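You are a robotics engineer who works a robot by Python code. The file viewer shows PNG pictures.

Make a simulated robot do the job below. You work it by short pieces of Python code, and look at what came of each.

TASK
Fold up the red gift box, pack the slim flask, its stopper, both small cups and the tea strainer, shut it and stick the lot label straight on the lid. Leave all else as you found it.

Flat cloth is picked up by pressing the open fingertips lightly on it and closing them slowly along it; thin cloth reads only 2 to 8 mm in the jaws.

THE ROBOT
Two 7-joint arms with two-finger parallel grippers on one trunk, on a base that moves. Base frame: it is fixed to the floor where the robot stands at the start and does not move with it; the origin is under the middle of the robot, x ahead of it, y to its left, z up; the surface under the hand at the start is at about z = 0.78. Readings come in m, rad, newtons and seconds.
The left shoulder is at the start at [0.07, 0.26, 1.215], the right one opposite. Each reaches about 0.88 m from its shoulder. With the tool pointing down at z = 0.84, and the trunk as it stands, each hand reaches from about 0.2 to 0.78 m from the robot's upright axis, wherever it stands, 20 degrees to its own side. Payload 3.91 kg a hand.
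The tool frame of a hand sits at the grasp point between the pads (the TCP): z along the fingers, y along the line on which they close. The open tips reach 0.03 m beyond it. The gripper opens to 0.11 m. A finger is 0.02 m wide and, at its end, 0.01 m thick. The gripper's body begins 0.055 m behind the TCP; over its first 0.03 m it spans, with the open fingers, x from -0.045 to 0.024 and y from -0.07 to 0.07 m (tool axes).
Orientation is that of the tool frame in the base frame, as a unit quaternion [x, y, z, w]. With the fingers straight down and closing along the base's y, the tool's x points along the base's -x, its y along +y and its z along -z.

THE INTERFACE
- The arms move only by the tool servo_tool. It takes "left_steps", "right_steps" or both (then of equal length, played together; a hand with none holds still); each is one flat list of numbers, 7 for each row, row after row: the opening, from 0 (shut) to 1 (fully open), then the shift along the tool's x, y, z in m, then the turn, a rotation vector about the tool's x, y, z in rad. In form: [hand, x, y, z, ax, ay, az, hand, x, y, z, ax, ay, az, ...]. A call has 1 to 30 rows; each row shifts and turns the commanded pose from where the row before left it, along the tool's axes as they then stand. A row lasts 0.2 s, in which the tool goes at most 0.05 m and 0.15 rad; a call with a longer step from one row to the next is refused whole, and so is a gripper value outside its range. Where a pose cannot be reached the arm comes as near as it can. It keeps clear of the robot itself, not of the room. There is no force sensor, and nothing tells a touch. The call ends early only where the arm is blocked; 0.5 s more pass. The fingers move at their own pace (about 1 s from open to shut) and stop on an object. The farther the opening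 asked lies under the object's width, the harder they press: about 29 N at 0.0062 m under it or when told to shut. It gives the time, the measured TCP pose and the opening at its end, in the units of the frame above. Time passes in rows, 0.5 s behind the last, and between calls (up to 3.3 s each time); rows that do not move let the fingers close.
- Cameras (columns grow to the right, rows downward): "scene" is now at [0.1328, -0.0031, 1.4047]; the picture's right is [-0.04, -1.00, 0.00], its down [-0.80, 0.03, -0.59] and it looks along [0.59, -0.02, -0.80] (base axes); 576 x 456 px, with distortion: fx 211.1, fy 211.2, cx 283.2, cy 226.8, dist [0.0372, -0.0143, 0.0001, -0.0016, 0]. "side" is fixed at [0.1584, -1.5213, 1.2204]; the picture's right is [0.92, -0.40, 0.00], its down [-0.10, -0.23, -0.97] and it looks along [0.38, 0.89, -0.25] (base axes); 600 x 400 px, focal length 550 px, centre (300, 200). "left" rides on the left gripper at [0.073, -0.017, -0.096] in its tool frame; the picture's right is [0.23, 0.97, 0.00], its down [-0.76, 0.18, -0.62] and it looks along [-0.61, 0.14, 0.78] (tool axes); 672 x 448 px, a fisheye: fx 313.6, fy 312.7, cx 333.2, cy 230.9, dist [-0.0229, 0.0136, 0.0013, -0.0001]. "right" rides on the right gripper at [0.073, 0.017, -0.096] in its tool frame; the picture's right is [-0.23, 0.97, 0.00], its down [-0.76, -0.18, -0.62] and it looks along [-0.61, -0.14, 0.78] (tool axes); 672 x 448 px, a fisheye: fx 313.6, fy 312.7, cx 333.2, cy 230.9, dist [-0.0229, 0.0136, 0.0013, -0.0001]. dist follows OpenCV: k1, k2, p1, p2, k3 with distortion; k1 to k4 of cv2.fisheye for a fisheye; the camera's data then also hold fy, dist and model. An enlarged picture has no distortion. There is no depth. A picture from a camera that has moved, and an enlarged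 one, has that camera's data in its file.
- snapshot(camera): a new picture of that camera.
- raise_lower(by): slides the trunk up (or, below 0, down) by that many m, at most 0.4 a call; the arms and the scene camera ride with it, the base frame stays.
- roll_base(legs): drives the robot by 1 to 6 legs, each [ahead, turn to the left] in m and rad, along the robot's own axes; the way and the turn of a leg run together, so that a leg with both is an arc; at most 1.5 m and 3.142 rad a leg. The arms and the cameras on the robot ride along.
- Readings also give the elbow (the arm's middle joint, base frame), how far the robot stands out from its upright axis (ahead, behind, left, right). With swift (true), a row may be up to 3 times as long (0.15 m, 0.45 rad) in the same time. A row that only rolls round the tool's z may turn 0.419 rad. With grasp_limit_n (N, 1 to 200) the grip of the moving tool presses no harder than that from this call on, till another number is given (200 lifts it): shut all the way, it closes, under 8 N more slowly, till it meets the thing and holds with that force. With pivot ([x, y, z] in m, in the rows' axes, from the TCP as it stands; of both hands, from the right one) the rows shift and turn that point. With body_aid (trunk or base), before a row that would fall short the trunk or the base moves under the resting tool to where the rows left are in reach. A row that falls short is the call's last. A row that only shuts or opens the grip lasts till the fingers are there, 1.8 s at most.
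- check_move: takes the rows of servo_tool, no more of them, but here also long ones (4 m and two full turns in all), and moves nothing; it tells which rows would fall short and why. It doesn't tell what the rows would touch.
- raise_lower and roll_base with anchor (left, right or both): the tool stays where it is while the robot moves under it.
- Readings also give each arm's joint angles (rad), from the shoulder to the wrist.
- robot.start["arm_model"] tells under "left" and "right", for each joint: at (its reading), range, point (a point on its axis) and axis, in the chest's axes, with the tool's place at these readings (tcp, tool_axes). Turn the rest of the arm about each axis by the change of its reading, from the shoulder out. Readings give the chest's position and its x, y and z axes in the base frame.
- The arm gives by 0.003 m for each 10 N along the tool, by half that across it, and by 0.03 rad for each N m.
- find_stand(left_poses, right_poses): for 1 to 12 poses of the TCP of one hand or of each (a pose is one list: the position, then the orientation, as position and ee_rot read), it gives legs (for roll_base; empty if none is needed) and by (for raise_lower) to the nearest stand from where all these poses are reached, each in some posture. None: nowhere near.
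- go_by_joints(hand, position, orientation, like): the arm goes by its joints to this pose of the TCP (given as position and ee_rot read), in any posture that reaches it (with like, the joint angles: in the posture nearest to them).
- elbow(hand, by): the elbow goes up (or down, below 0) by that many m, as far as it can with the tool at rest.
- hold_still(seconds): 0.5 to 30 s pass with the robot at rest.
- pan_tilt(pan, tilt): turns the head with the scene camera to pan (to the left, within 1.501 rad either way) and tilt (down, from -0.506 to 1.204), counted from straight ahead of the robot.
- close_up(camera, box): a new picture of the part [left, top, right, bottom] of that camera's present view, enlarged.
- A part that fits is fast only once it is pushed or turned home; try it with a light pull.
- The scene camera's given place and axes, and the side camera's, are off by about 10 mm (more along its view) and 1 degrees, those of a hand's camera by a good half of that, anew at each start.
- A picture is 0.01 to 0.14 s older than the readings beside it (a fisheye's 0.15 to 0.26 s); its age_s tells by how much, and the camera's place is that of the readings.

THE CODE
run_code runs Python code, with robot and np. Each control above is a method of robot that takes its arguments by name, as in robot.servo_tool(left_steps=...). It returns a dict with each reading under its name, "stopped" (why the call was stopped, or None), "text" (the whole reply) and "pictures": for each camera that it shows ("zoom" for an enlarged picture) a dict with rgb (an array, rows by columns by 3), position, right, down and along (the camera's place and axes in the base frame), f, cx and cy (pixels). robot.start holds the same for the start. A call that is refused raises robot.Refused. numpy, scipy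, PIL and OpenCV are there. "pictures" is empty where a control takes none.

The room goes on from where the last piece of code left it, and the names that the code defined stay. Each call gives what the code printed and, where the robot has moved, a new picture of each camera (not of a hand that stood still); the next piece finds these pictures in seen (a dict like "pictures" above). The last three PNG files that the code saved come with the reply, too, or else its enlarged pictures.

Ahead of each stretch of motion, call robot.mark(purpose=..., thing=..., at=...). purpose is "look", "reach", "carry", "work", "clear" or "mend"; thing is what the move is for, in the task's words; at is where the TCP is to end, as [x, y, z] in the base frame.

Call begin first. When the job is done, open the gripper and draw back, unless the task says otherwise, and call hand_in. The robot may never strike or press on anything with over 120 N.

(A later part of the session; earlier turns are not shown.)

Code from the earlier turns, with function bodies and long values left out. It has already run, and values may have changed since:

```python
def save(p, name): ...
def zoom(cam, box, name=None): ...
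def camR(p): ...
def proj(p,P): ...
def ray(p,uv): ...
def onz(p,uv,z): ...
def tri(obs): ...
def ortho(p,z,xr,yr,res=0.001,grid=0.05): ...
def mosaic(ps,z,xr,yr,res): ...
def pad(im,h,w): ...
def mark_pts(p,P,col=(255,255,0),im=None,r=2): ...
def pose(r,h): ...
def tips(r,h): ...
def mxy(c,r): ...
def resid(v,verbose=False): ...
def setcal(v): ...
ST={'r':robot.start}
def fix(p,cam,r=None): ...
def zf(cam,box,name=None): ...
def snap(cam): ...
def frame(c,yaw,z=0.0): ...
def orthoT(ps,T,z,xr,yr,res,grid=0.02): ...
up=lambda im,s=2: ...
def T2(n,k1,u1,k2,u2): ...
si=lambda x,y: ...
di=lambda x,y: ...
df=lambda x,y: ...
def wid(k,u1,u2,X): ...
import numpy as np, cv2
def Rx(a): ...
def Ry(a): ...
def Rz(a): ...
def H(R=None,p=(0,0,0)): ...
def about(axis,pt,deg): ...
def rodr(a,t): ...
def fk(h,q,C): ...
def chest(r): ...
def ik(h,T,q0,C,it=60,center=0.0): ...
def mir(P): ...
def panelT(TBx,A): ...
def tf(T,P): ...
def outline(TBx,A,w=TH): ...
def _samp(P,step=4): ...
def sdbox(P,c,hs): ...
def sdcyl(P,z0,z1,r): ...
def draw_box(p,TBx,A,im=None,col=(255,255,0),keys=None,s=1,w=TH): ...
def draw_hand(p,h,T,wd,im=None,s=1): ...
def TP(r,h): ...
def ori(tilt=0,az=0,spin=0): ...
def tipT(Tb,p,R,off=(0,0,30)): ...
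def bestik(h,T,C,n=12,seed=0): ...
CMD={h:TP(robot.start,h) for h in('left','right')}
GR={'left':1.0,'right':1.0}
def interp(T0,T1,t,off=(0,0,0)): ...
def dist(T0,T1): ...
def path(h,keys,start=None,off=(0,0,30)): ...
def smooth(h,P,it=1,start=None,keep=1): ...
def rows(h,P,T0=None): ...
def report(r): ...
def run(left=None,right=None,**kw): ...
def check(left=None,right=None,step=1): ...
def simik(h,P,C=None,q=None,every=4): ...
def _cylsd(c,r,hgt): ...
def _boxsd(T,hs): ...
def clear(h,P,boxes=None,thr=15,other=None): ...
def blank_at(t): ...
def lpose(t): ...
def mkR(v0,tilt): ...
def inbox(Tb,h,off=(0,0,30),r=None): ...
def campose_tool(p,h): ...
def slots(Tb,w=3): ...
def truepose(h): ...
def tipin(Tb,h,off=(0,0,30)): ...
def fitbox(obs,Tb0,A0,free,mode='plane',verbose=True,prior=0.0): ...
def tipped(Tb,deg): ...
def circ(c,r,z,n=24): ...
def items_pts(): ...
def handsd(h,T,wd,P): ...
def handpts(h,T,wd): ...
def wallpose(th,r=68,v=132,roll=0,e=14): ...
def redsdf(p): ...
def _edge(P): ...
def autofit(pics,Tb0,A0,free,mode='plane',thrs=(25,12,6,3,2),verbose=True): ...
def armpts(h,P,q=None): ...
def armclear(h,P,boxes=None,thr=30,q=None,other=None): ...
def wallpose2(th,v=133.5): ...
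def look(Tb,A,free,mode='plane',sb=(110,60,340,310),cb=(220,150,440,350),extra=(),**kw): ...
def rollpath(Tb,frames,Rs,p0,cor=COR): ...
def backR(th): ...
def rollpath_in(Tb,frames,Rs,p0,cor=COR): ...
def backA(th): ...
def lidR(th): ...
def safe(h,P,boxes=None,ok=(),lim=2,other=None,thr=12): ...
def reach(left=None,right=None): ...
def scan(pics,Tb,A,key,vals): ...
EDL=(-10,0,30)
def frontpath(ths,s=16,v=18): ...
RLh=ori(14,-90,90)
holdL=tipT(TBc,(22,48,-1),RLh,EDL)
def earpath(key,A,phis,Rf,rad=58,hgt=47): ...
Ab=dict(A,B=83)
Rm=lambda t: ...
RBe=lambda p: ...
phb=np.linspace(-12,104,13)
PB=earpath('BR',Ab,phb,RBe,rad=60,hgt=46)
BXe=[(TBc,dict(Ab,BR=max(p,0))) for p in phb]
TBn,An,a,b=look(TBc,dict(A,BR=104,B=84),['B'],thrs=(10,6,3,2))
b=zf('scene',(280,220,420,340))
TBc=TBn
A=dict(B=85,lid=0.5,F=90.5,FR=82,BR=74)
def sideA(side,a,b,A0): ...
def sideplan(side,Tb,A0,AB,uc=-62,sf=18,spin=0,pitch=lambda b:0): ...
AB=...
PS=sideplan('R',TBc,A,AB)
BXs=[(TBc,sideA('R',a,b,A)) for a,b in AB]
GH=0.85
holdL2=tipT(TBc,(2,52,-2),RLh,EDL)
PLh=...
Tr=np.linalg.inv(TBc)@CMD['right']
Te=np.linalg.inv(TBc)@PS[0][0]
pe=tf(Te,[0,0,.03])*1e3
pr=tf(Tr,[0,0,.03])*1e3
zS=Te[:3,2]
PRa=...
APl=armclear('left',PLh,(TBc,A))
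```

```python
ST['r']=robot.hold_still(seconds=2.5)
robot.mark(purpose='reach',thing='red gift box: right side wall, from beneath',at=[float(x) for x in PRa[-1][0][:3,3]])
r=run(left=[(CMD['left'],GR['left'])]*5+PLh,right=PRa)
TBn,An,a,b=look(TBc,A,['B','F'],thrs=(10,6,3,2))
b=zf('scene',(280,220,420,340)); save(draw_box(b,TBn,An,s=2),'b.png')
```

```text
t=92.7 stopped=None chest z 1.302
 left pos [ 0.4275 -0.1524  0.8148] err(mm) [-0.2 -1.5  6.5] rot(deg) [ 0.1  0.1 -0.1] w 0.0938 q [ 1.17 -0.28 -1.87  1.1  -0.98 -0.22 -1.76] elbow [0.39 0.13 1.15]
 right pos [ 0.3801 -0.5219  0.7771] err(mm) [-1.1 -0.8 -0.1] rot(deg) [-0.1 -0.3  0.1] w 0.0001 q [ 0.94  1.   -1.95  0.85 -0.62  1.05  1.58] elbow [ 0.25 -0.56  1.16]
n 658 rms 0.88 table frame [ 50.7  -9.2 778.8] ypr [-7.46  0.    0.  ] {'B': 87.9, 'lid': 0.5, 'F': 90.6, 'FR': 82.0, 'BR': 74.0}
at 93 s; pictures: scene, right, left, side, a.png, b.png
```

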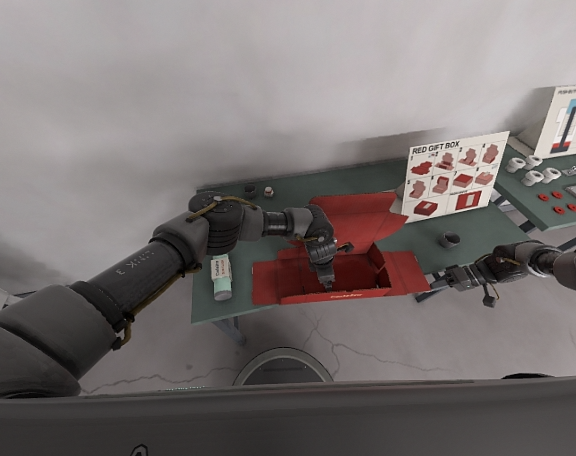

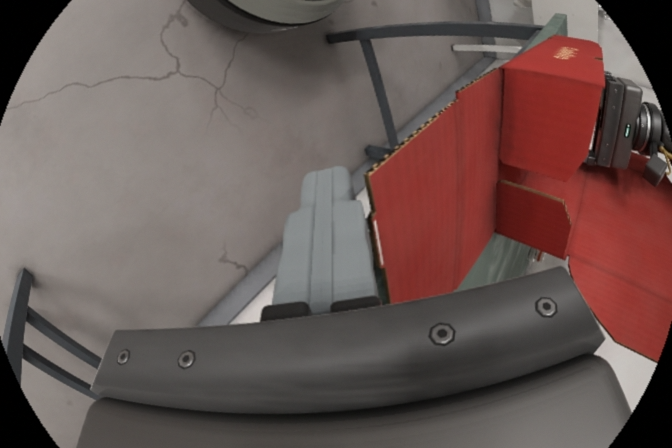

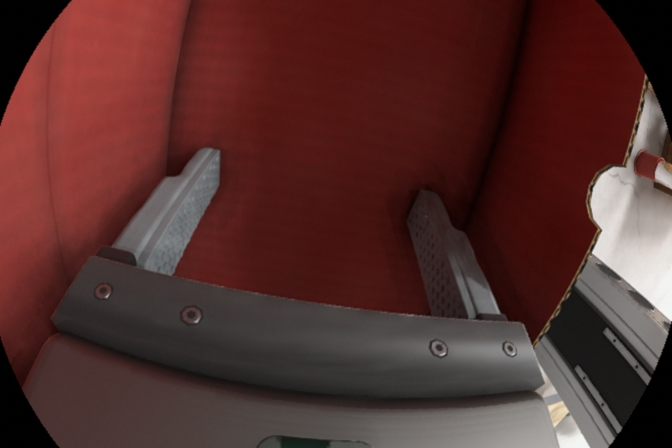

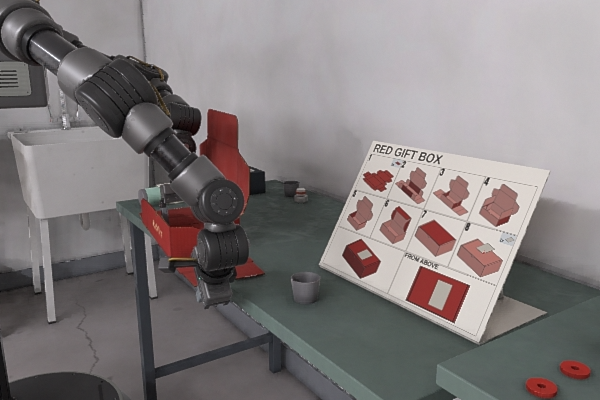

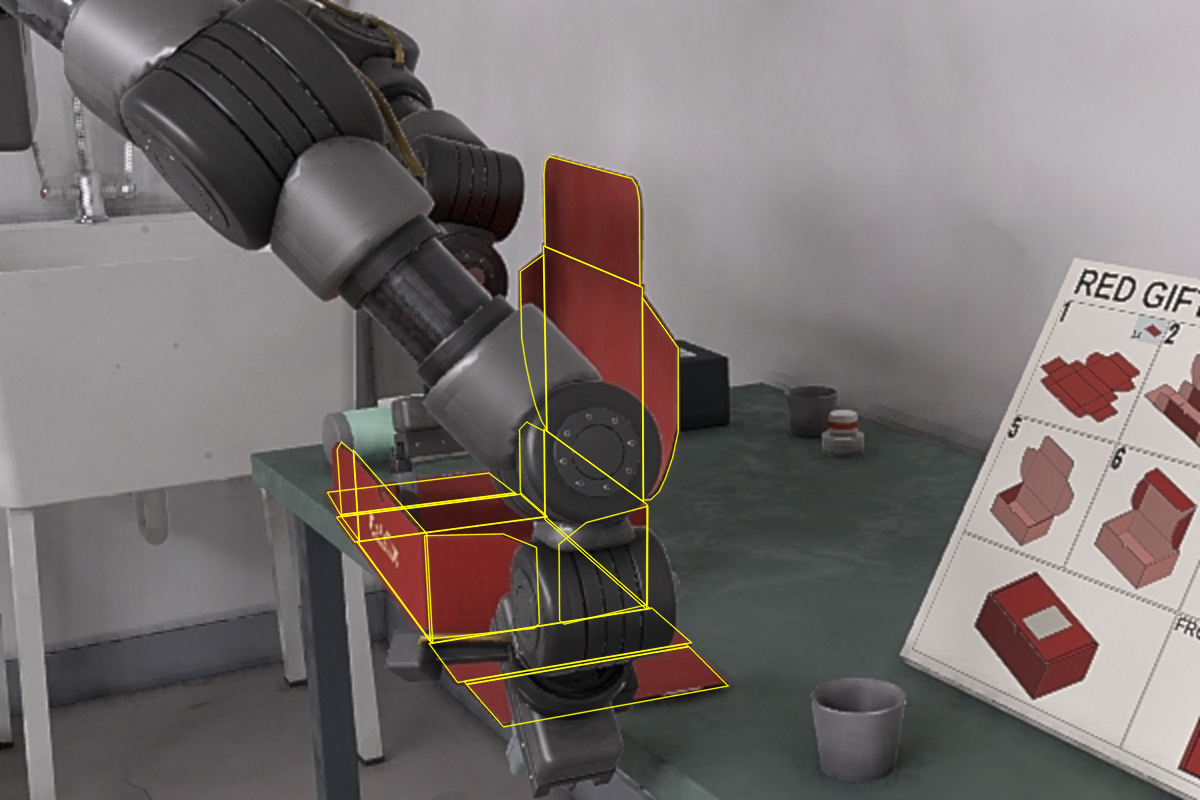

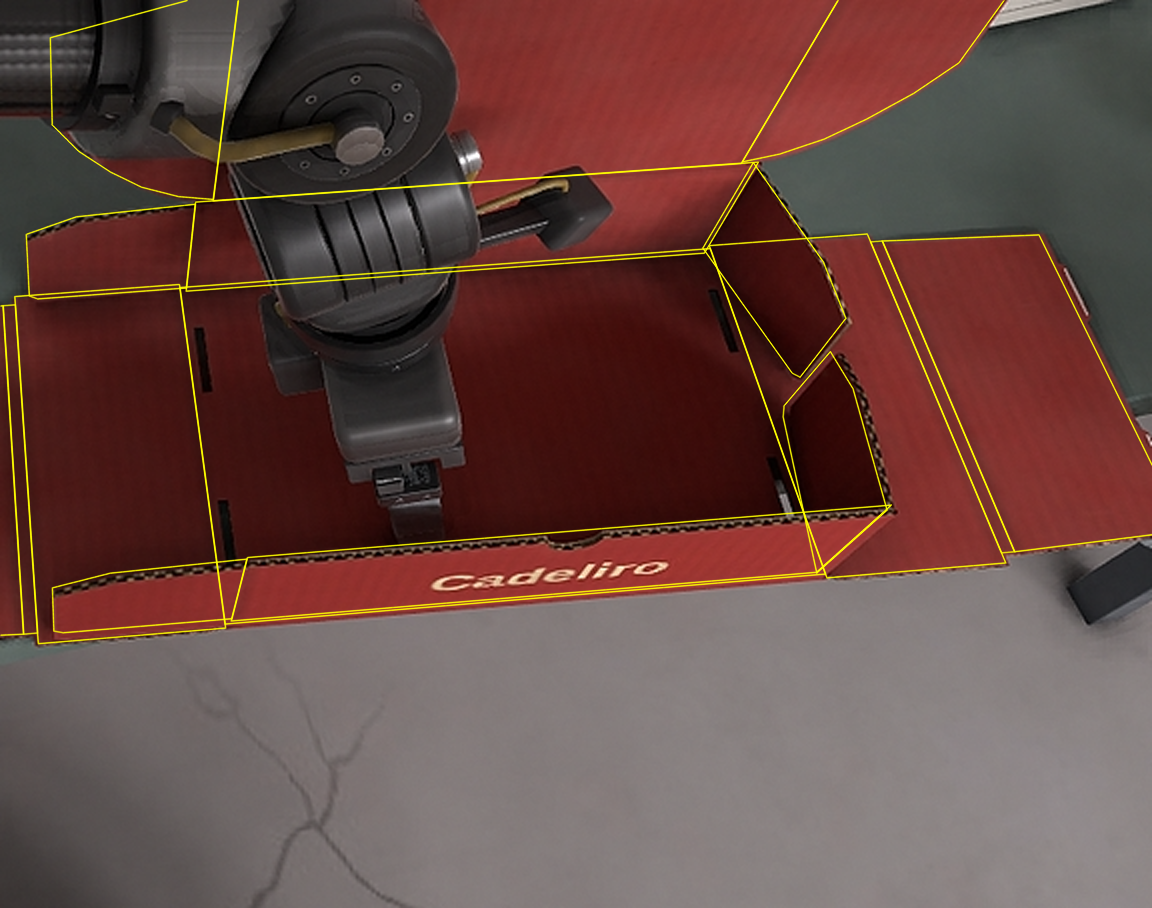

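```python
A=dict(An)
robot.mark(purpose='work',thing='red gift box: fold the right side wall up',at=[float(x) for x in PS[13][0][:3,3]])
r=run(right=PS[:14])
A1=sideA('R',88,98,A)
b=zf('scene',(280,190,440,340)); a=zf('side',(130,110,300,300)); c=zf('left',(130,0,560,300))
TBn,An=autofit([a,b],TBc,A1,['B'],thrs=(10,6,3,2))
save(draw_box(a,TBn,An,s=2),'a.png'); save(draw_box(b,TBn,An,s=2),'b.png'); save(draw_box(c,TBn,An,s=2),'c.png')
```

```text
t=96.6 stopped=None chest z 1.305
 left pos [ 0.4275 -0.1524  0.8148] err(mm) [-0.2 -1.5  6.5] rot(deg) [ 0.1  0.1 -0.1] w 0.0938 q [ 1.16 -0.28 -1.88  1.09 -0.98 -0.22 -1.77] elbow [0.39 0.13 1.15]
 right pos [ 0.3739 -0.3721  0.9346] err(mm) [-0.1 -2.3 -1.2] rot(deg) [ 0.2  0.1 -0.2] w 0.0316 q [ 1.2   1.32 -1.71  1.89 -0.8   0.38  2.07] elbow [ 0.19 -0.62  1.26]
n 495 rms 0.91 table frame [ 50.6  -9.1 778.8] ypr [-7.45  0.    0.  ] {'B': 80.5, 'lid': 0.5, 'F': 90.6, 'FR': 90.0, 'BR': 90.0, 'SR': 88.0, 'MR': 5.0, 'IR': 5.0}
at 97 s; pictures: scene, right, side, a.png, b.png, c.png
```

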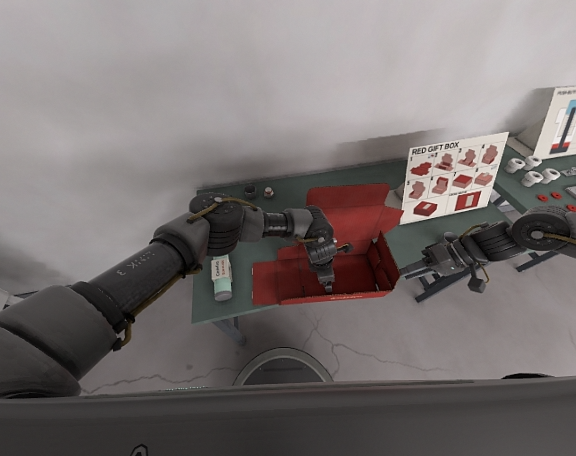

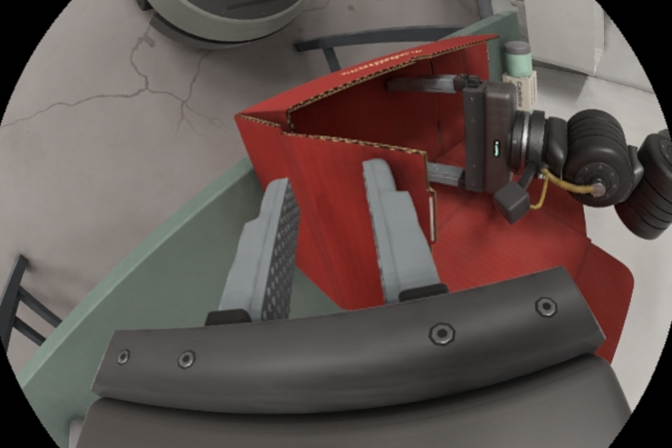

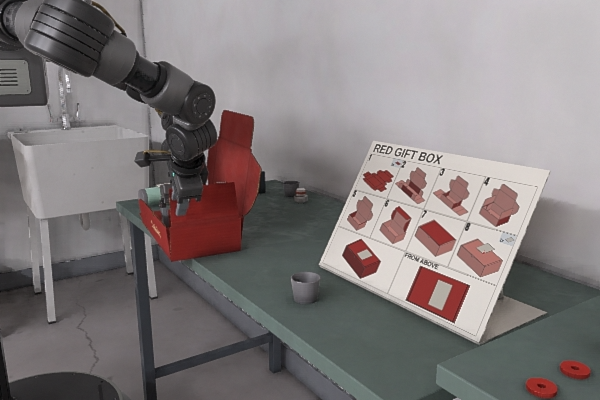

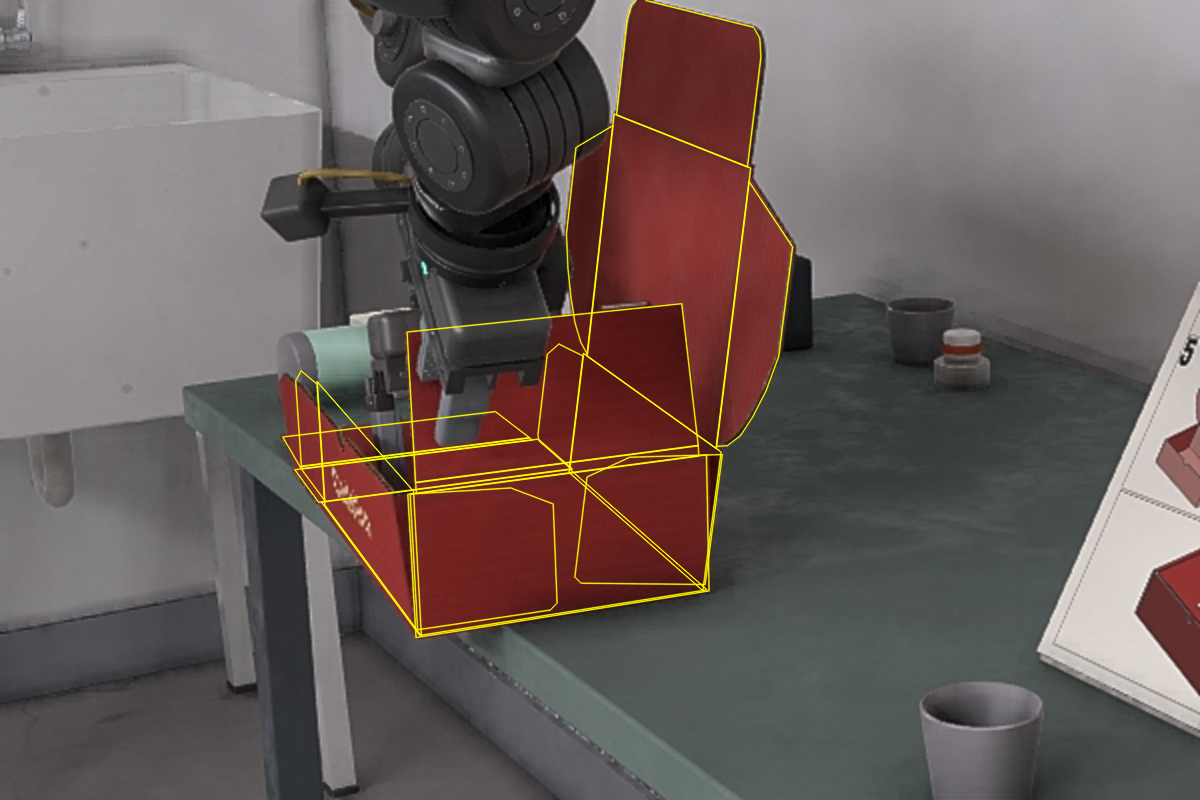

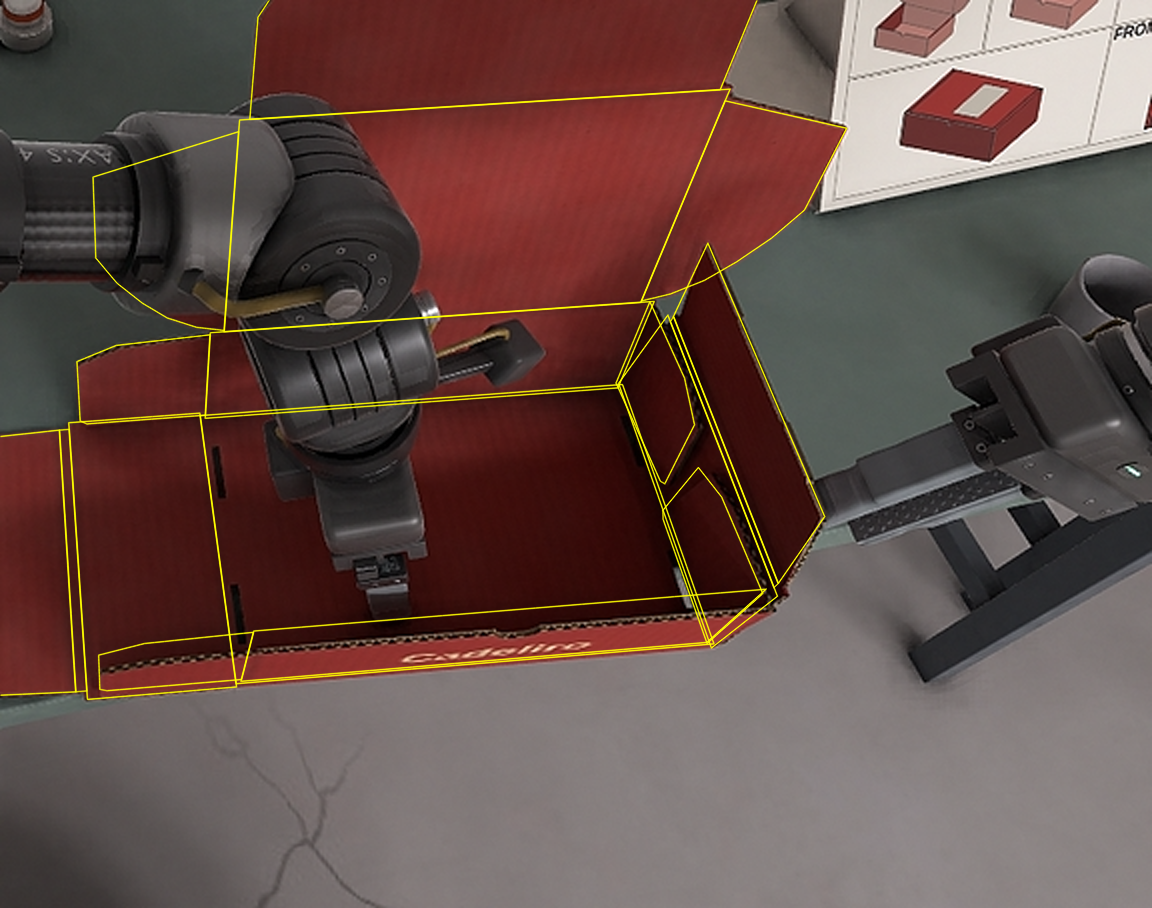

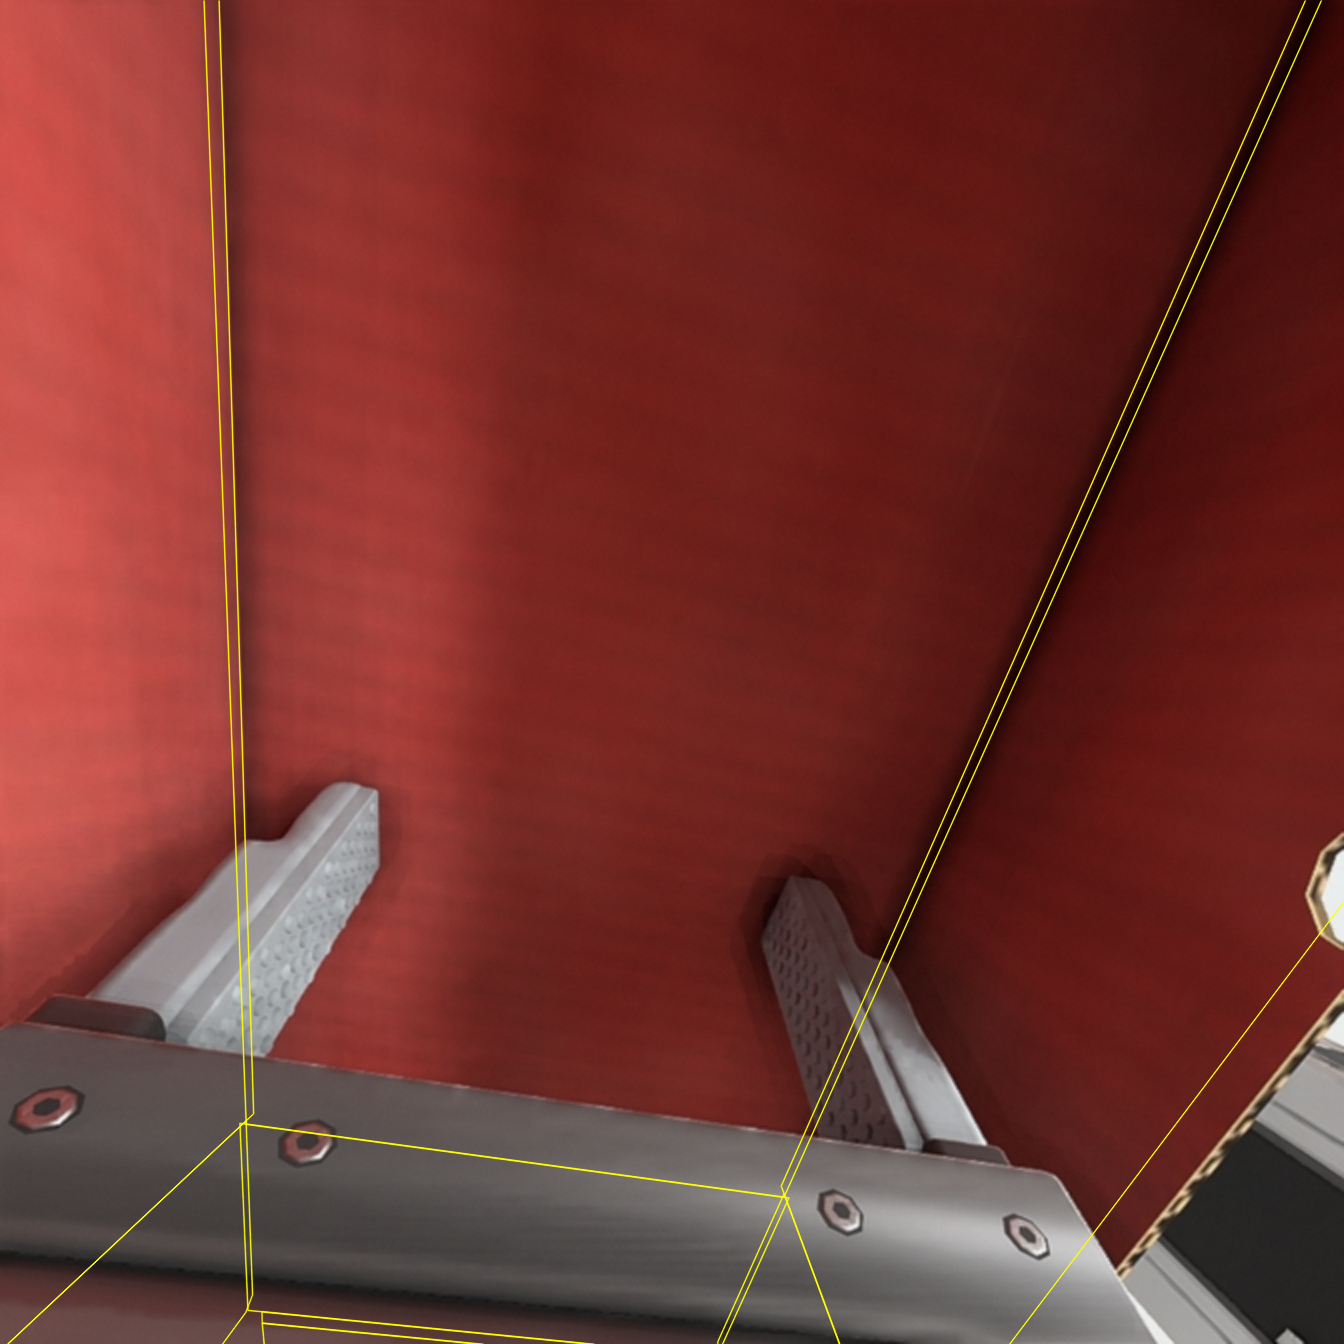

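```python
c=zf('right',(215,70,455,270)); b=zf('scene',(340,215,420,305))
A1=dict(An,F=82,SR=84,MR=10,IR=10,FR=85,BR=85)
TBn,An=autofit([a,b,c],TBc,A1,['B','F','SR','MR+IR'],mode='none',thrs=(6,3,2))
save(up(b['rgb']),'a.png'); save(draw_box(b,TBn,An,s=2),'b.png'); save(draw_box(c,TBn,An,s=2,keys=['F','FR','SR','MR','IR','BR']),'c.png')
```

```text
n 537 rms 0.83 table frame [ 50.6  -9.6 778.8] ypr [-7.42  0.    0.  ] {'B': 80.5, 'lid': 0.5, 'F': 84.9, 'FR': 85.0, 'BR': 85.0, 'SR': 85.3, 'MR': 8.3, 'IR': 8.3}
at 97 s; pictures: a.png, b.png, c.png
```

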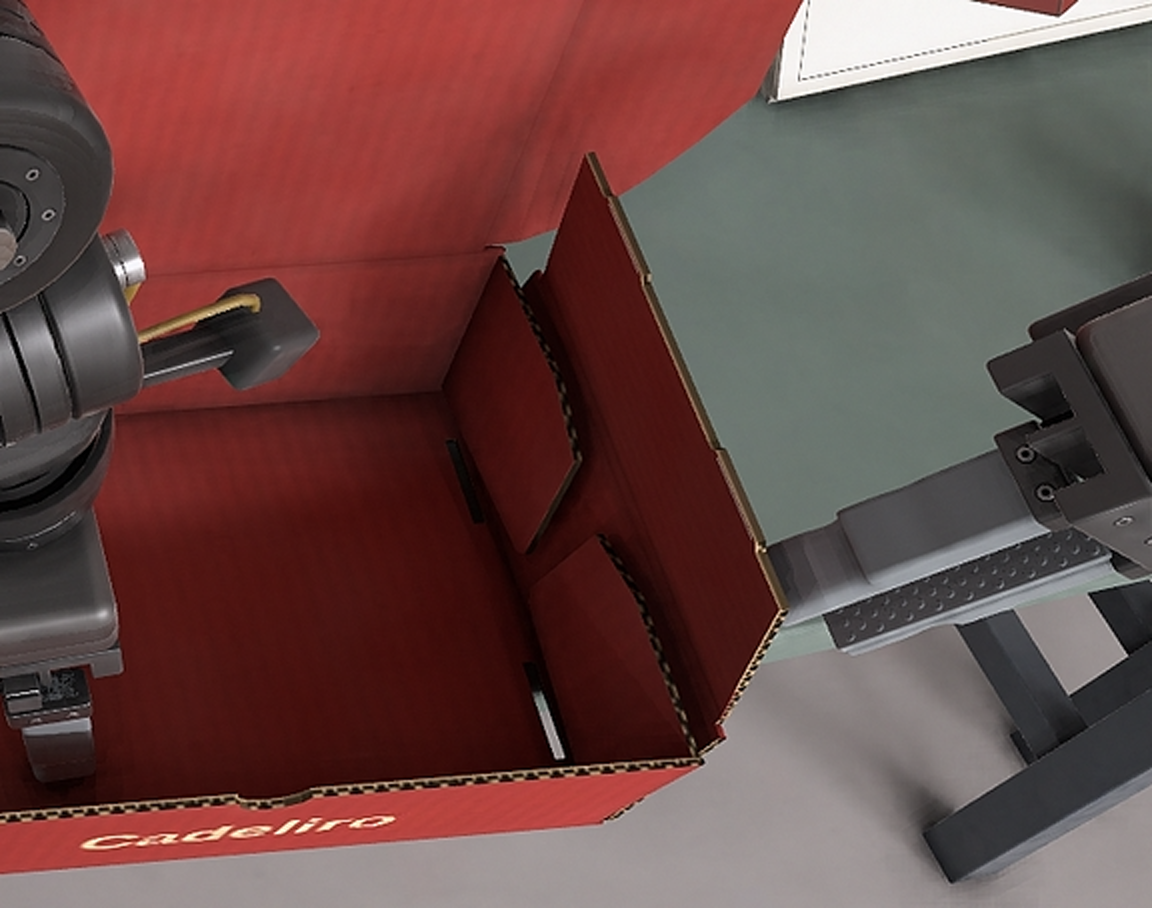

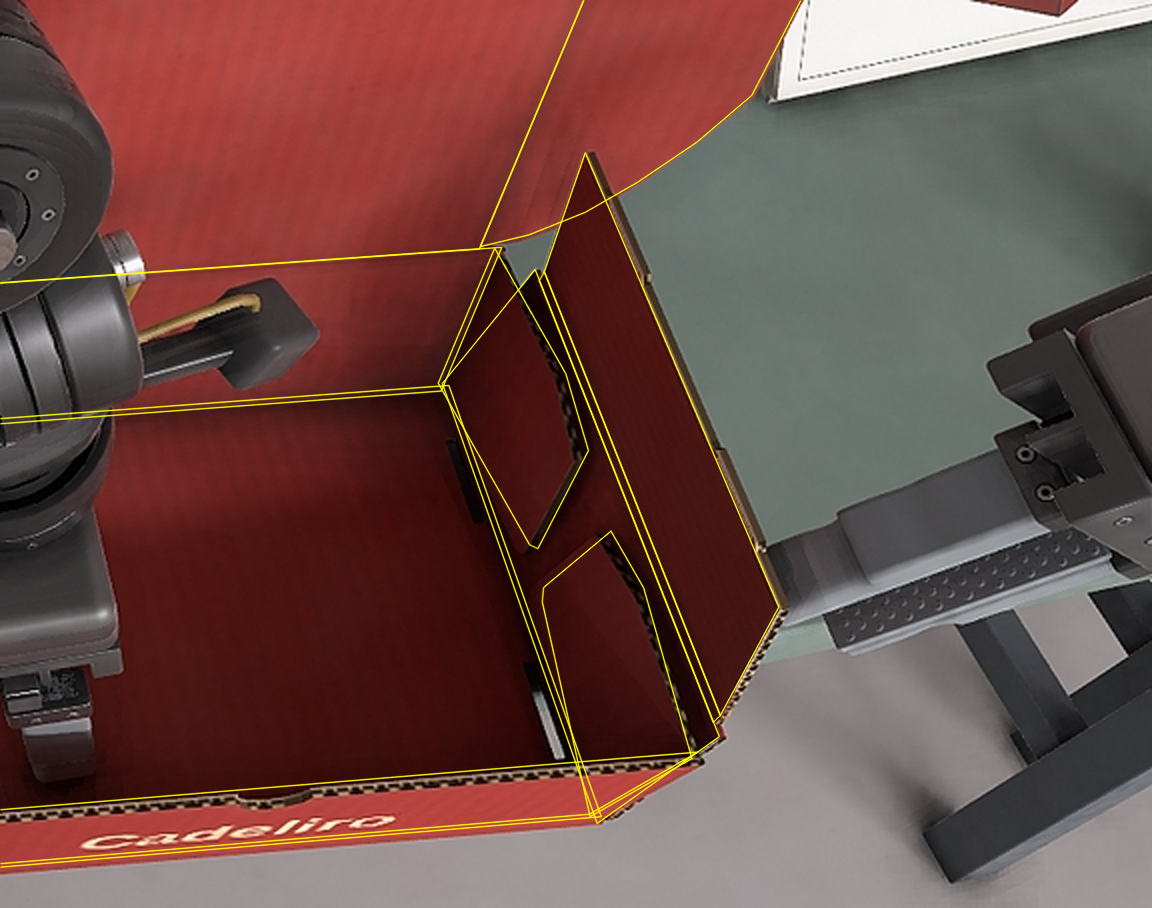

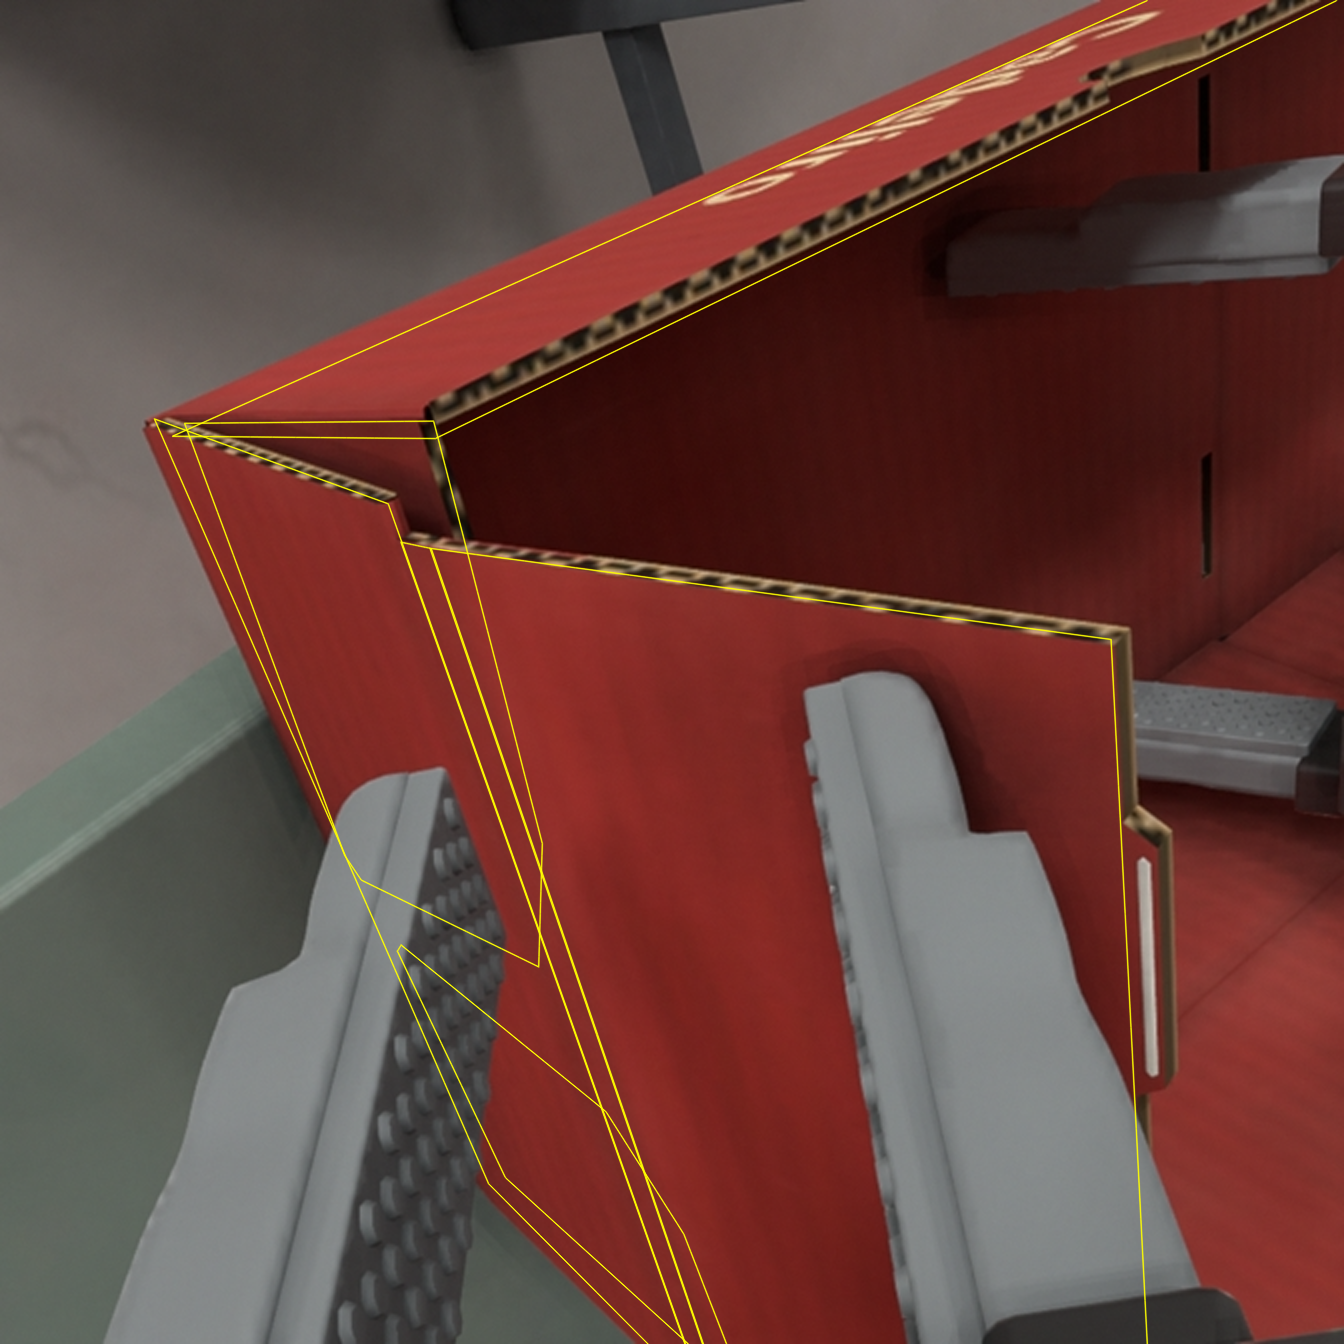

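```python
print(AB[14:])
robot.mark(purpose='work',thing='red gift box: roll the right inner wall over the ears',at=[float(x) for x in PS[-1][0][:3,3]])
r=run(right=PS[14:19])
A1=dict(An,SR=89,MR=27,IR=27,FR=90,BR=90)
a=zf('side',(130,110,300,300)); c=zf('right',(175,50,475,290)); b=zf('scene',(340,215,420,305)); b2=zf('scene',(280,190,440,340))
TBn,An=autofit([a,b2],TBc,A1,['B','F'],thrs=(10,6,3,2))
save(draw_box(a,TBn,An,s=2),'a.png'); save(draw_box(b,TBn,An,s=2),'b.png'); save(draw_box(c,TBn,An,s=2,keys=['F','SR','MR','IR']),'c.png')
```

```text
[(90, np.float64(108.0)), (90, np.float64(117.0)), (90, np.float64(126.0)), (90, np.float64(135.0)), (90, np.float64(144.0)), (90, np.float64(153.0)), (90, np.float64(162.0)), (90, np.float64(171.0)), (90, np.float64(180.0)), (90, np.float64(188.0)), (90, np.float64(196.0)), (90, np.float64(204.0)), (90, np.float64(212.0)), (90, np.float64(220.0)), (90, np.float64(228.0)), (90, np.float64(236.0)), (90, np.float64(243.0)), (90, np.float64(250.0)), (90, np.float64(257.0)), (90, np.float64(264.0)), (90, 270)]
t=98.0 stopped=None chest z 1.302
 left pos [ 0.4275 -0.1524  0.8148] err(mm) [-0.2 -1.5  6.5] rot(deg) [ 0.  0. -0.] w 0.0938 q [ 1.17 -0.28 -1.87  1.1  -0.98 -0.22 -1.76] elbow [0.39 0.13 1.15]
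 right pos [ 0.3728 -0.3363  0.9176] err(mm) [ 0.4 -0.3  0.7] rot(deg) [-0.1  0.1 -0.3] w 0.0690 q [ 1.31  1.17 -1.78  2.09 -0.96 -0.06  2.35] elbow [ 0.23 -0.6   1.25]
n 580 rms 0.81 table frame [ 50.5  -9.4 778.8] ypr [-7.4  0.   0. ] {'B': 81.7, 'lid': 0.5, 'F': 84.9, 'FR': 90.0, 'BR': 90.0, 'SR': 89.0, 'MR': 27.0, 'IR': 27.0}
at 98 s; pictures: scene, right, side, a.png, b.png, c.png
```

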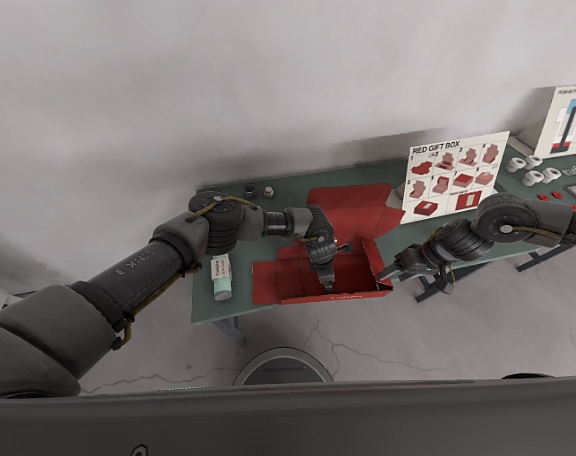

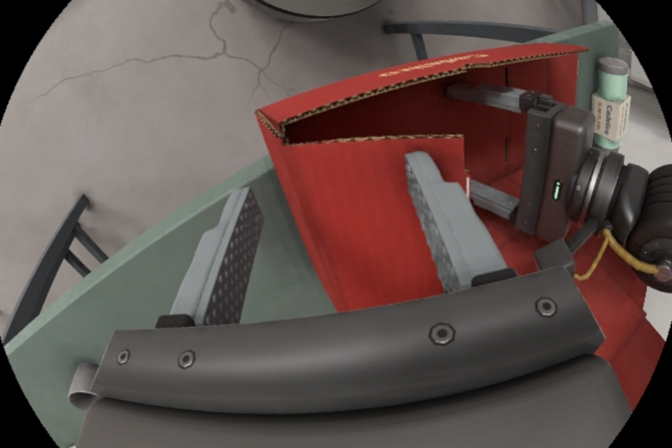

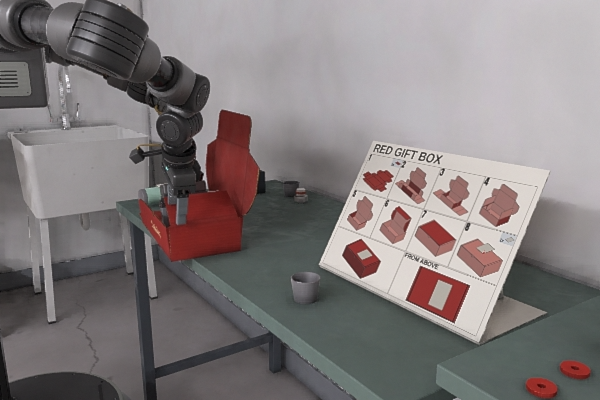

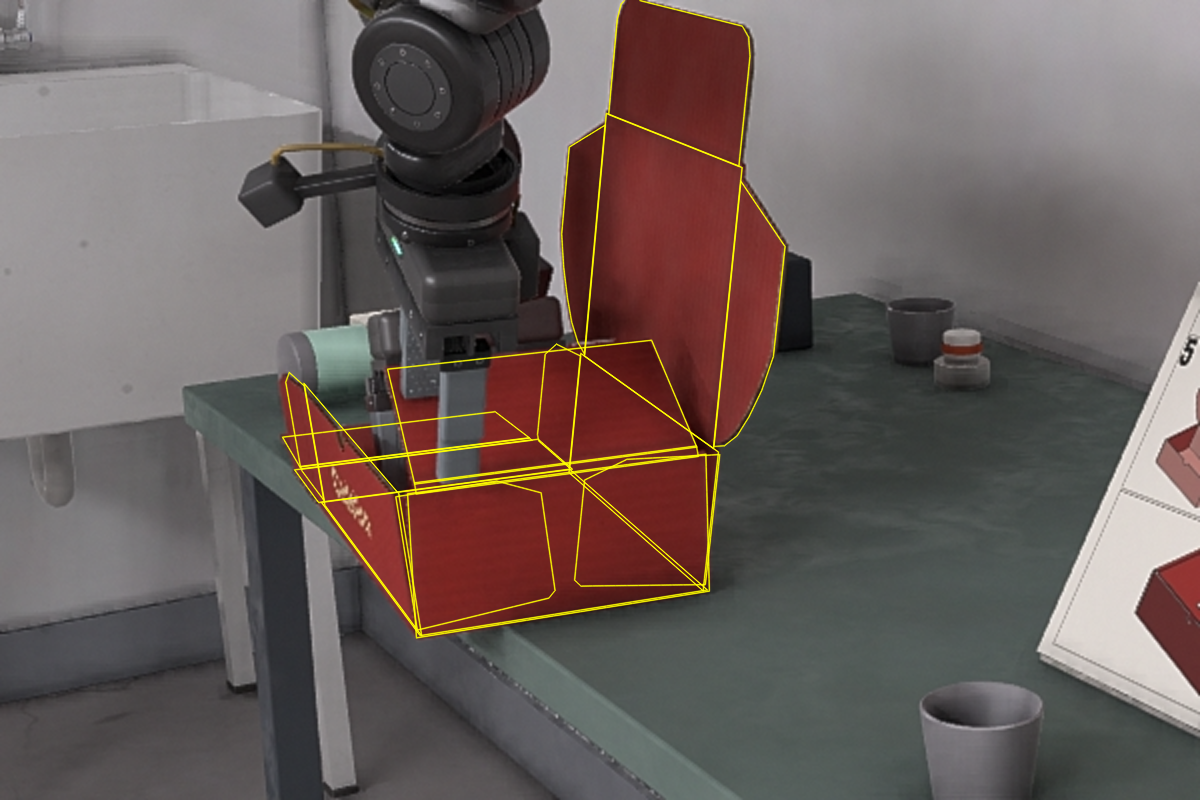

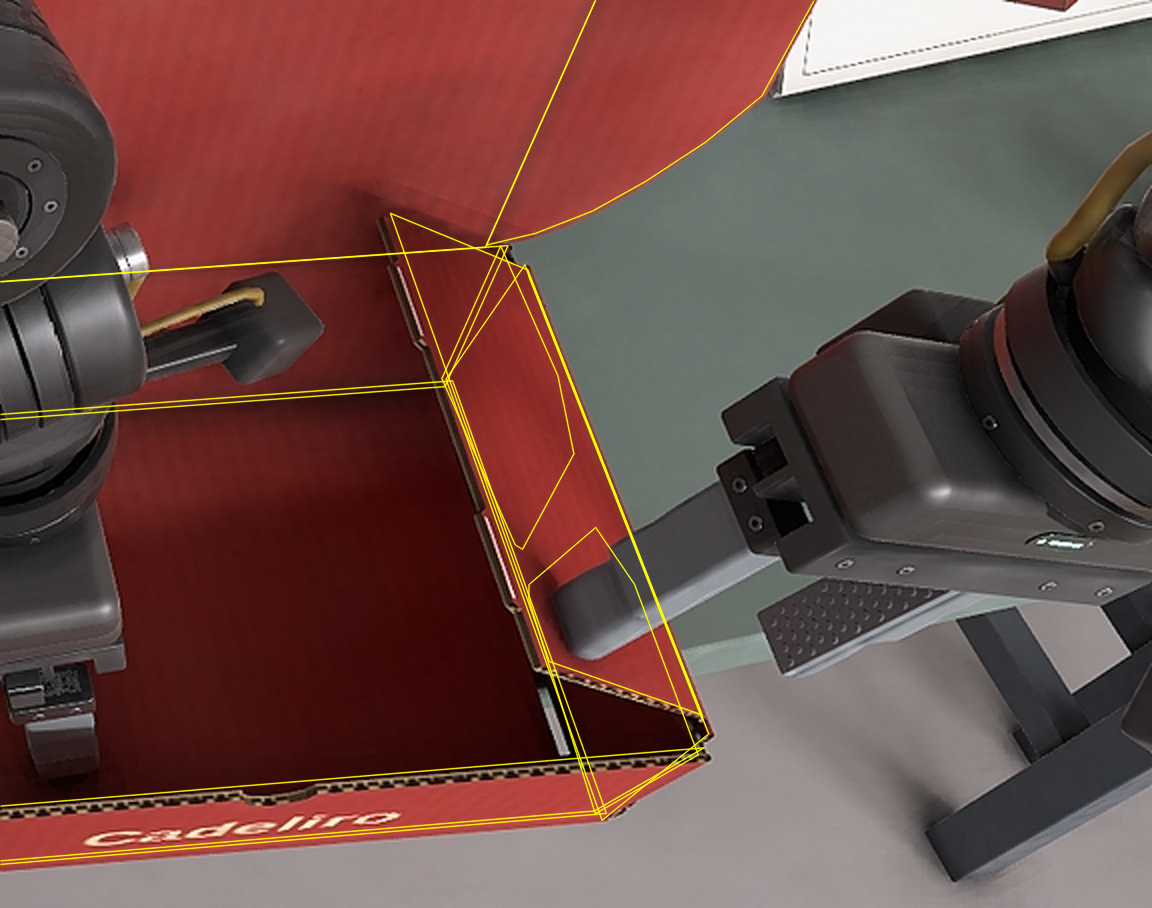

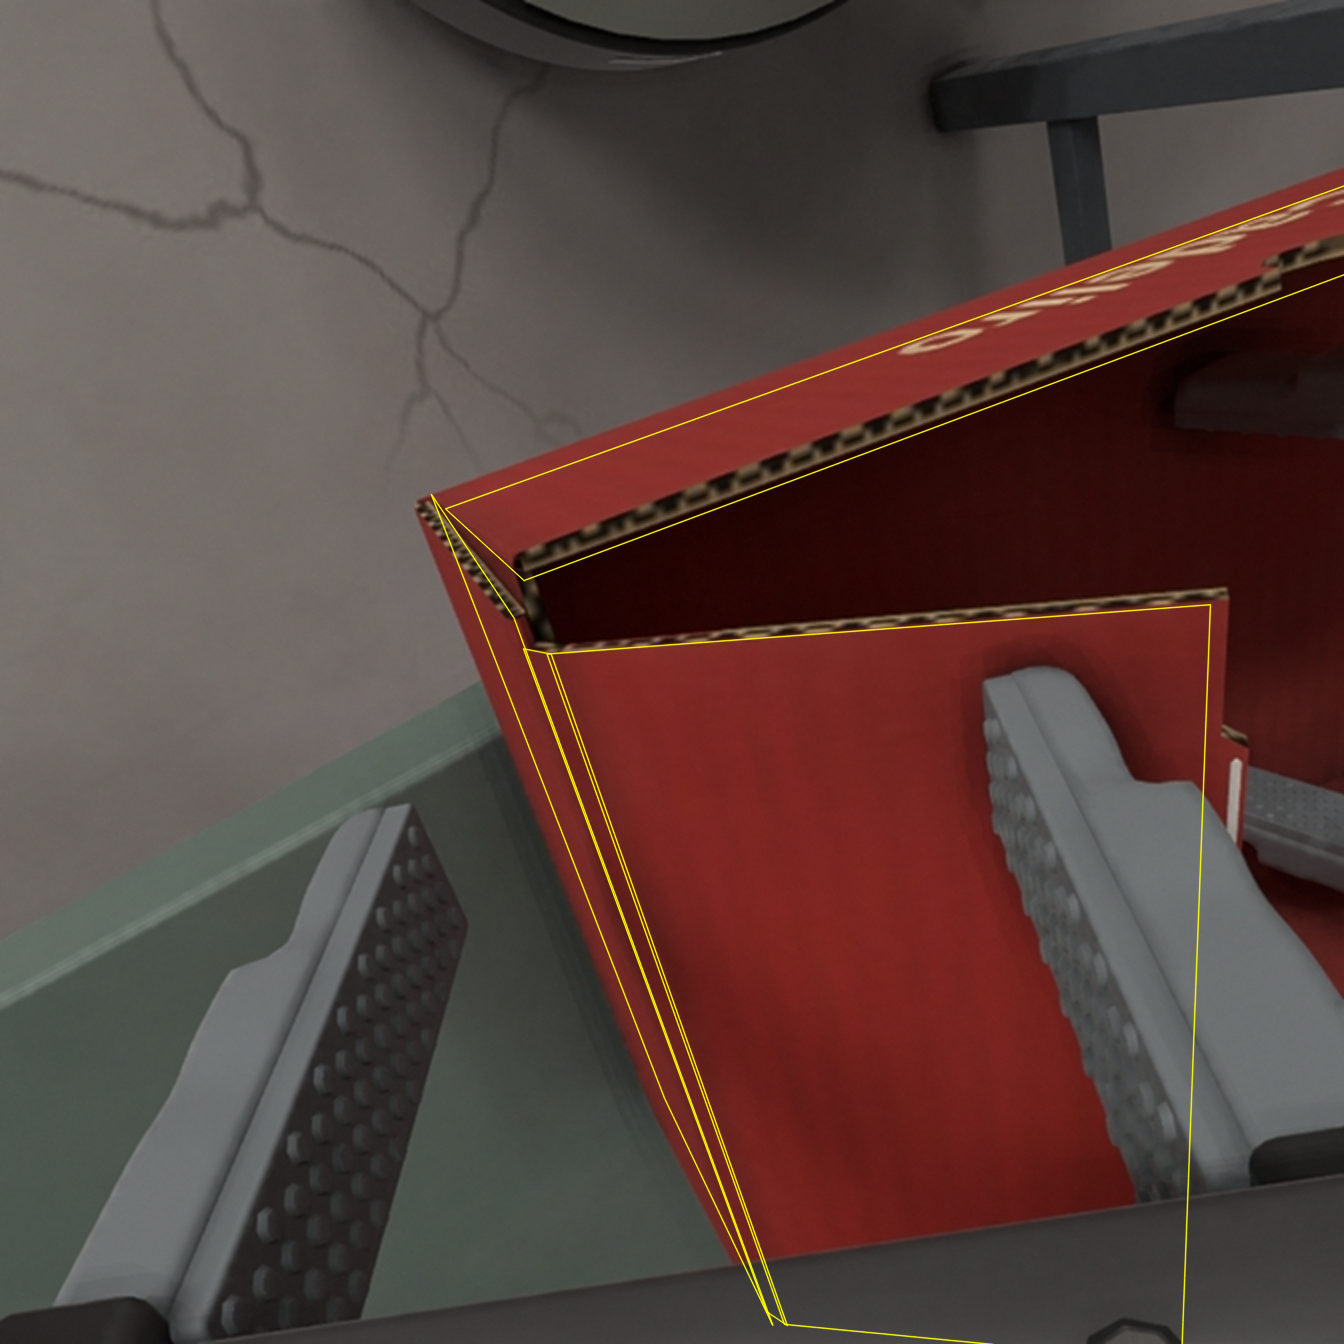

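```python
r=run(right=PS[19:26])
A1=dict(An,SR=88,MR=58,IR=58)
a=zf('side',(130,110,300,300)); c=zf('right',(175,50,475,290)); b=zf('scene',(340,215,420,305)); b2=zf('scene',(280,190,440,340))
TBn,An=autofit([a,b2],TBc,A1,['B','F'],thrs=(10,6,3,2))
save(draw_box(a,TBn,An,s=2),'a.png'); save(draw_box(b,TBn,An,s=2,keys=['F','SR','MR','IR']),'b.png'); save(draw_box(c,TBn,An,s=2,keys=['F','SR','MR','IR']),'c.png')
```

```text
t=99.9 stopped=None chest z 1.302
 left pos [ 0.4275 -0.1524  0.8149] err(mm) [-0.2 -1.5  6.6] rot(deg) [ 0.1  0.1 -0.1] w 0.0938 q [ 1.17 -0.28 -1.87  1.1  -0.98 -0.22 -1.76] elbow [0.39 0.13 1.15]
 right pos [ 0.3706 -0.315   0.8709] err(mm) [-0.8 -0.2 -1. ] rot(deg) [ 0.  -0.1  0. ] w 0.0590 q [ 1.27  0.93 -1.84  2.1  -1.12 -0.37  2.61] elbow [ 0.31 -0.55  1.22]
n 588 rms 0.81 table frame [ 50.6  -9.4 778.8] ypr [-7.38  0.    0.  ] {'B': 84.1, 'lid': 0.5, 'F': 85.3, 'FR': 90.0, 'BR': 90.0, 'SR': 88.0, 'MR': 58.0, 'IR': 58.0}
at 100 s; pictures: scene, right, side, a.png, b.png, c.png
```

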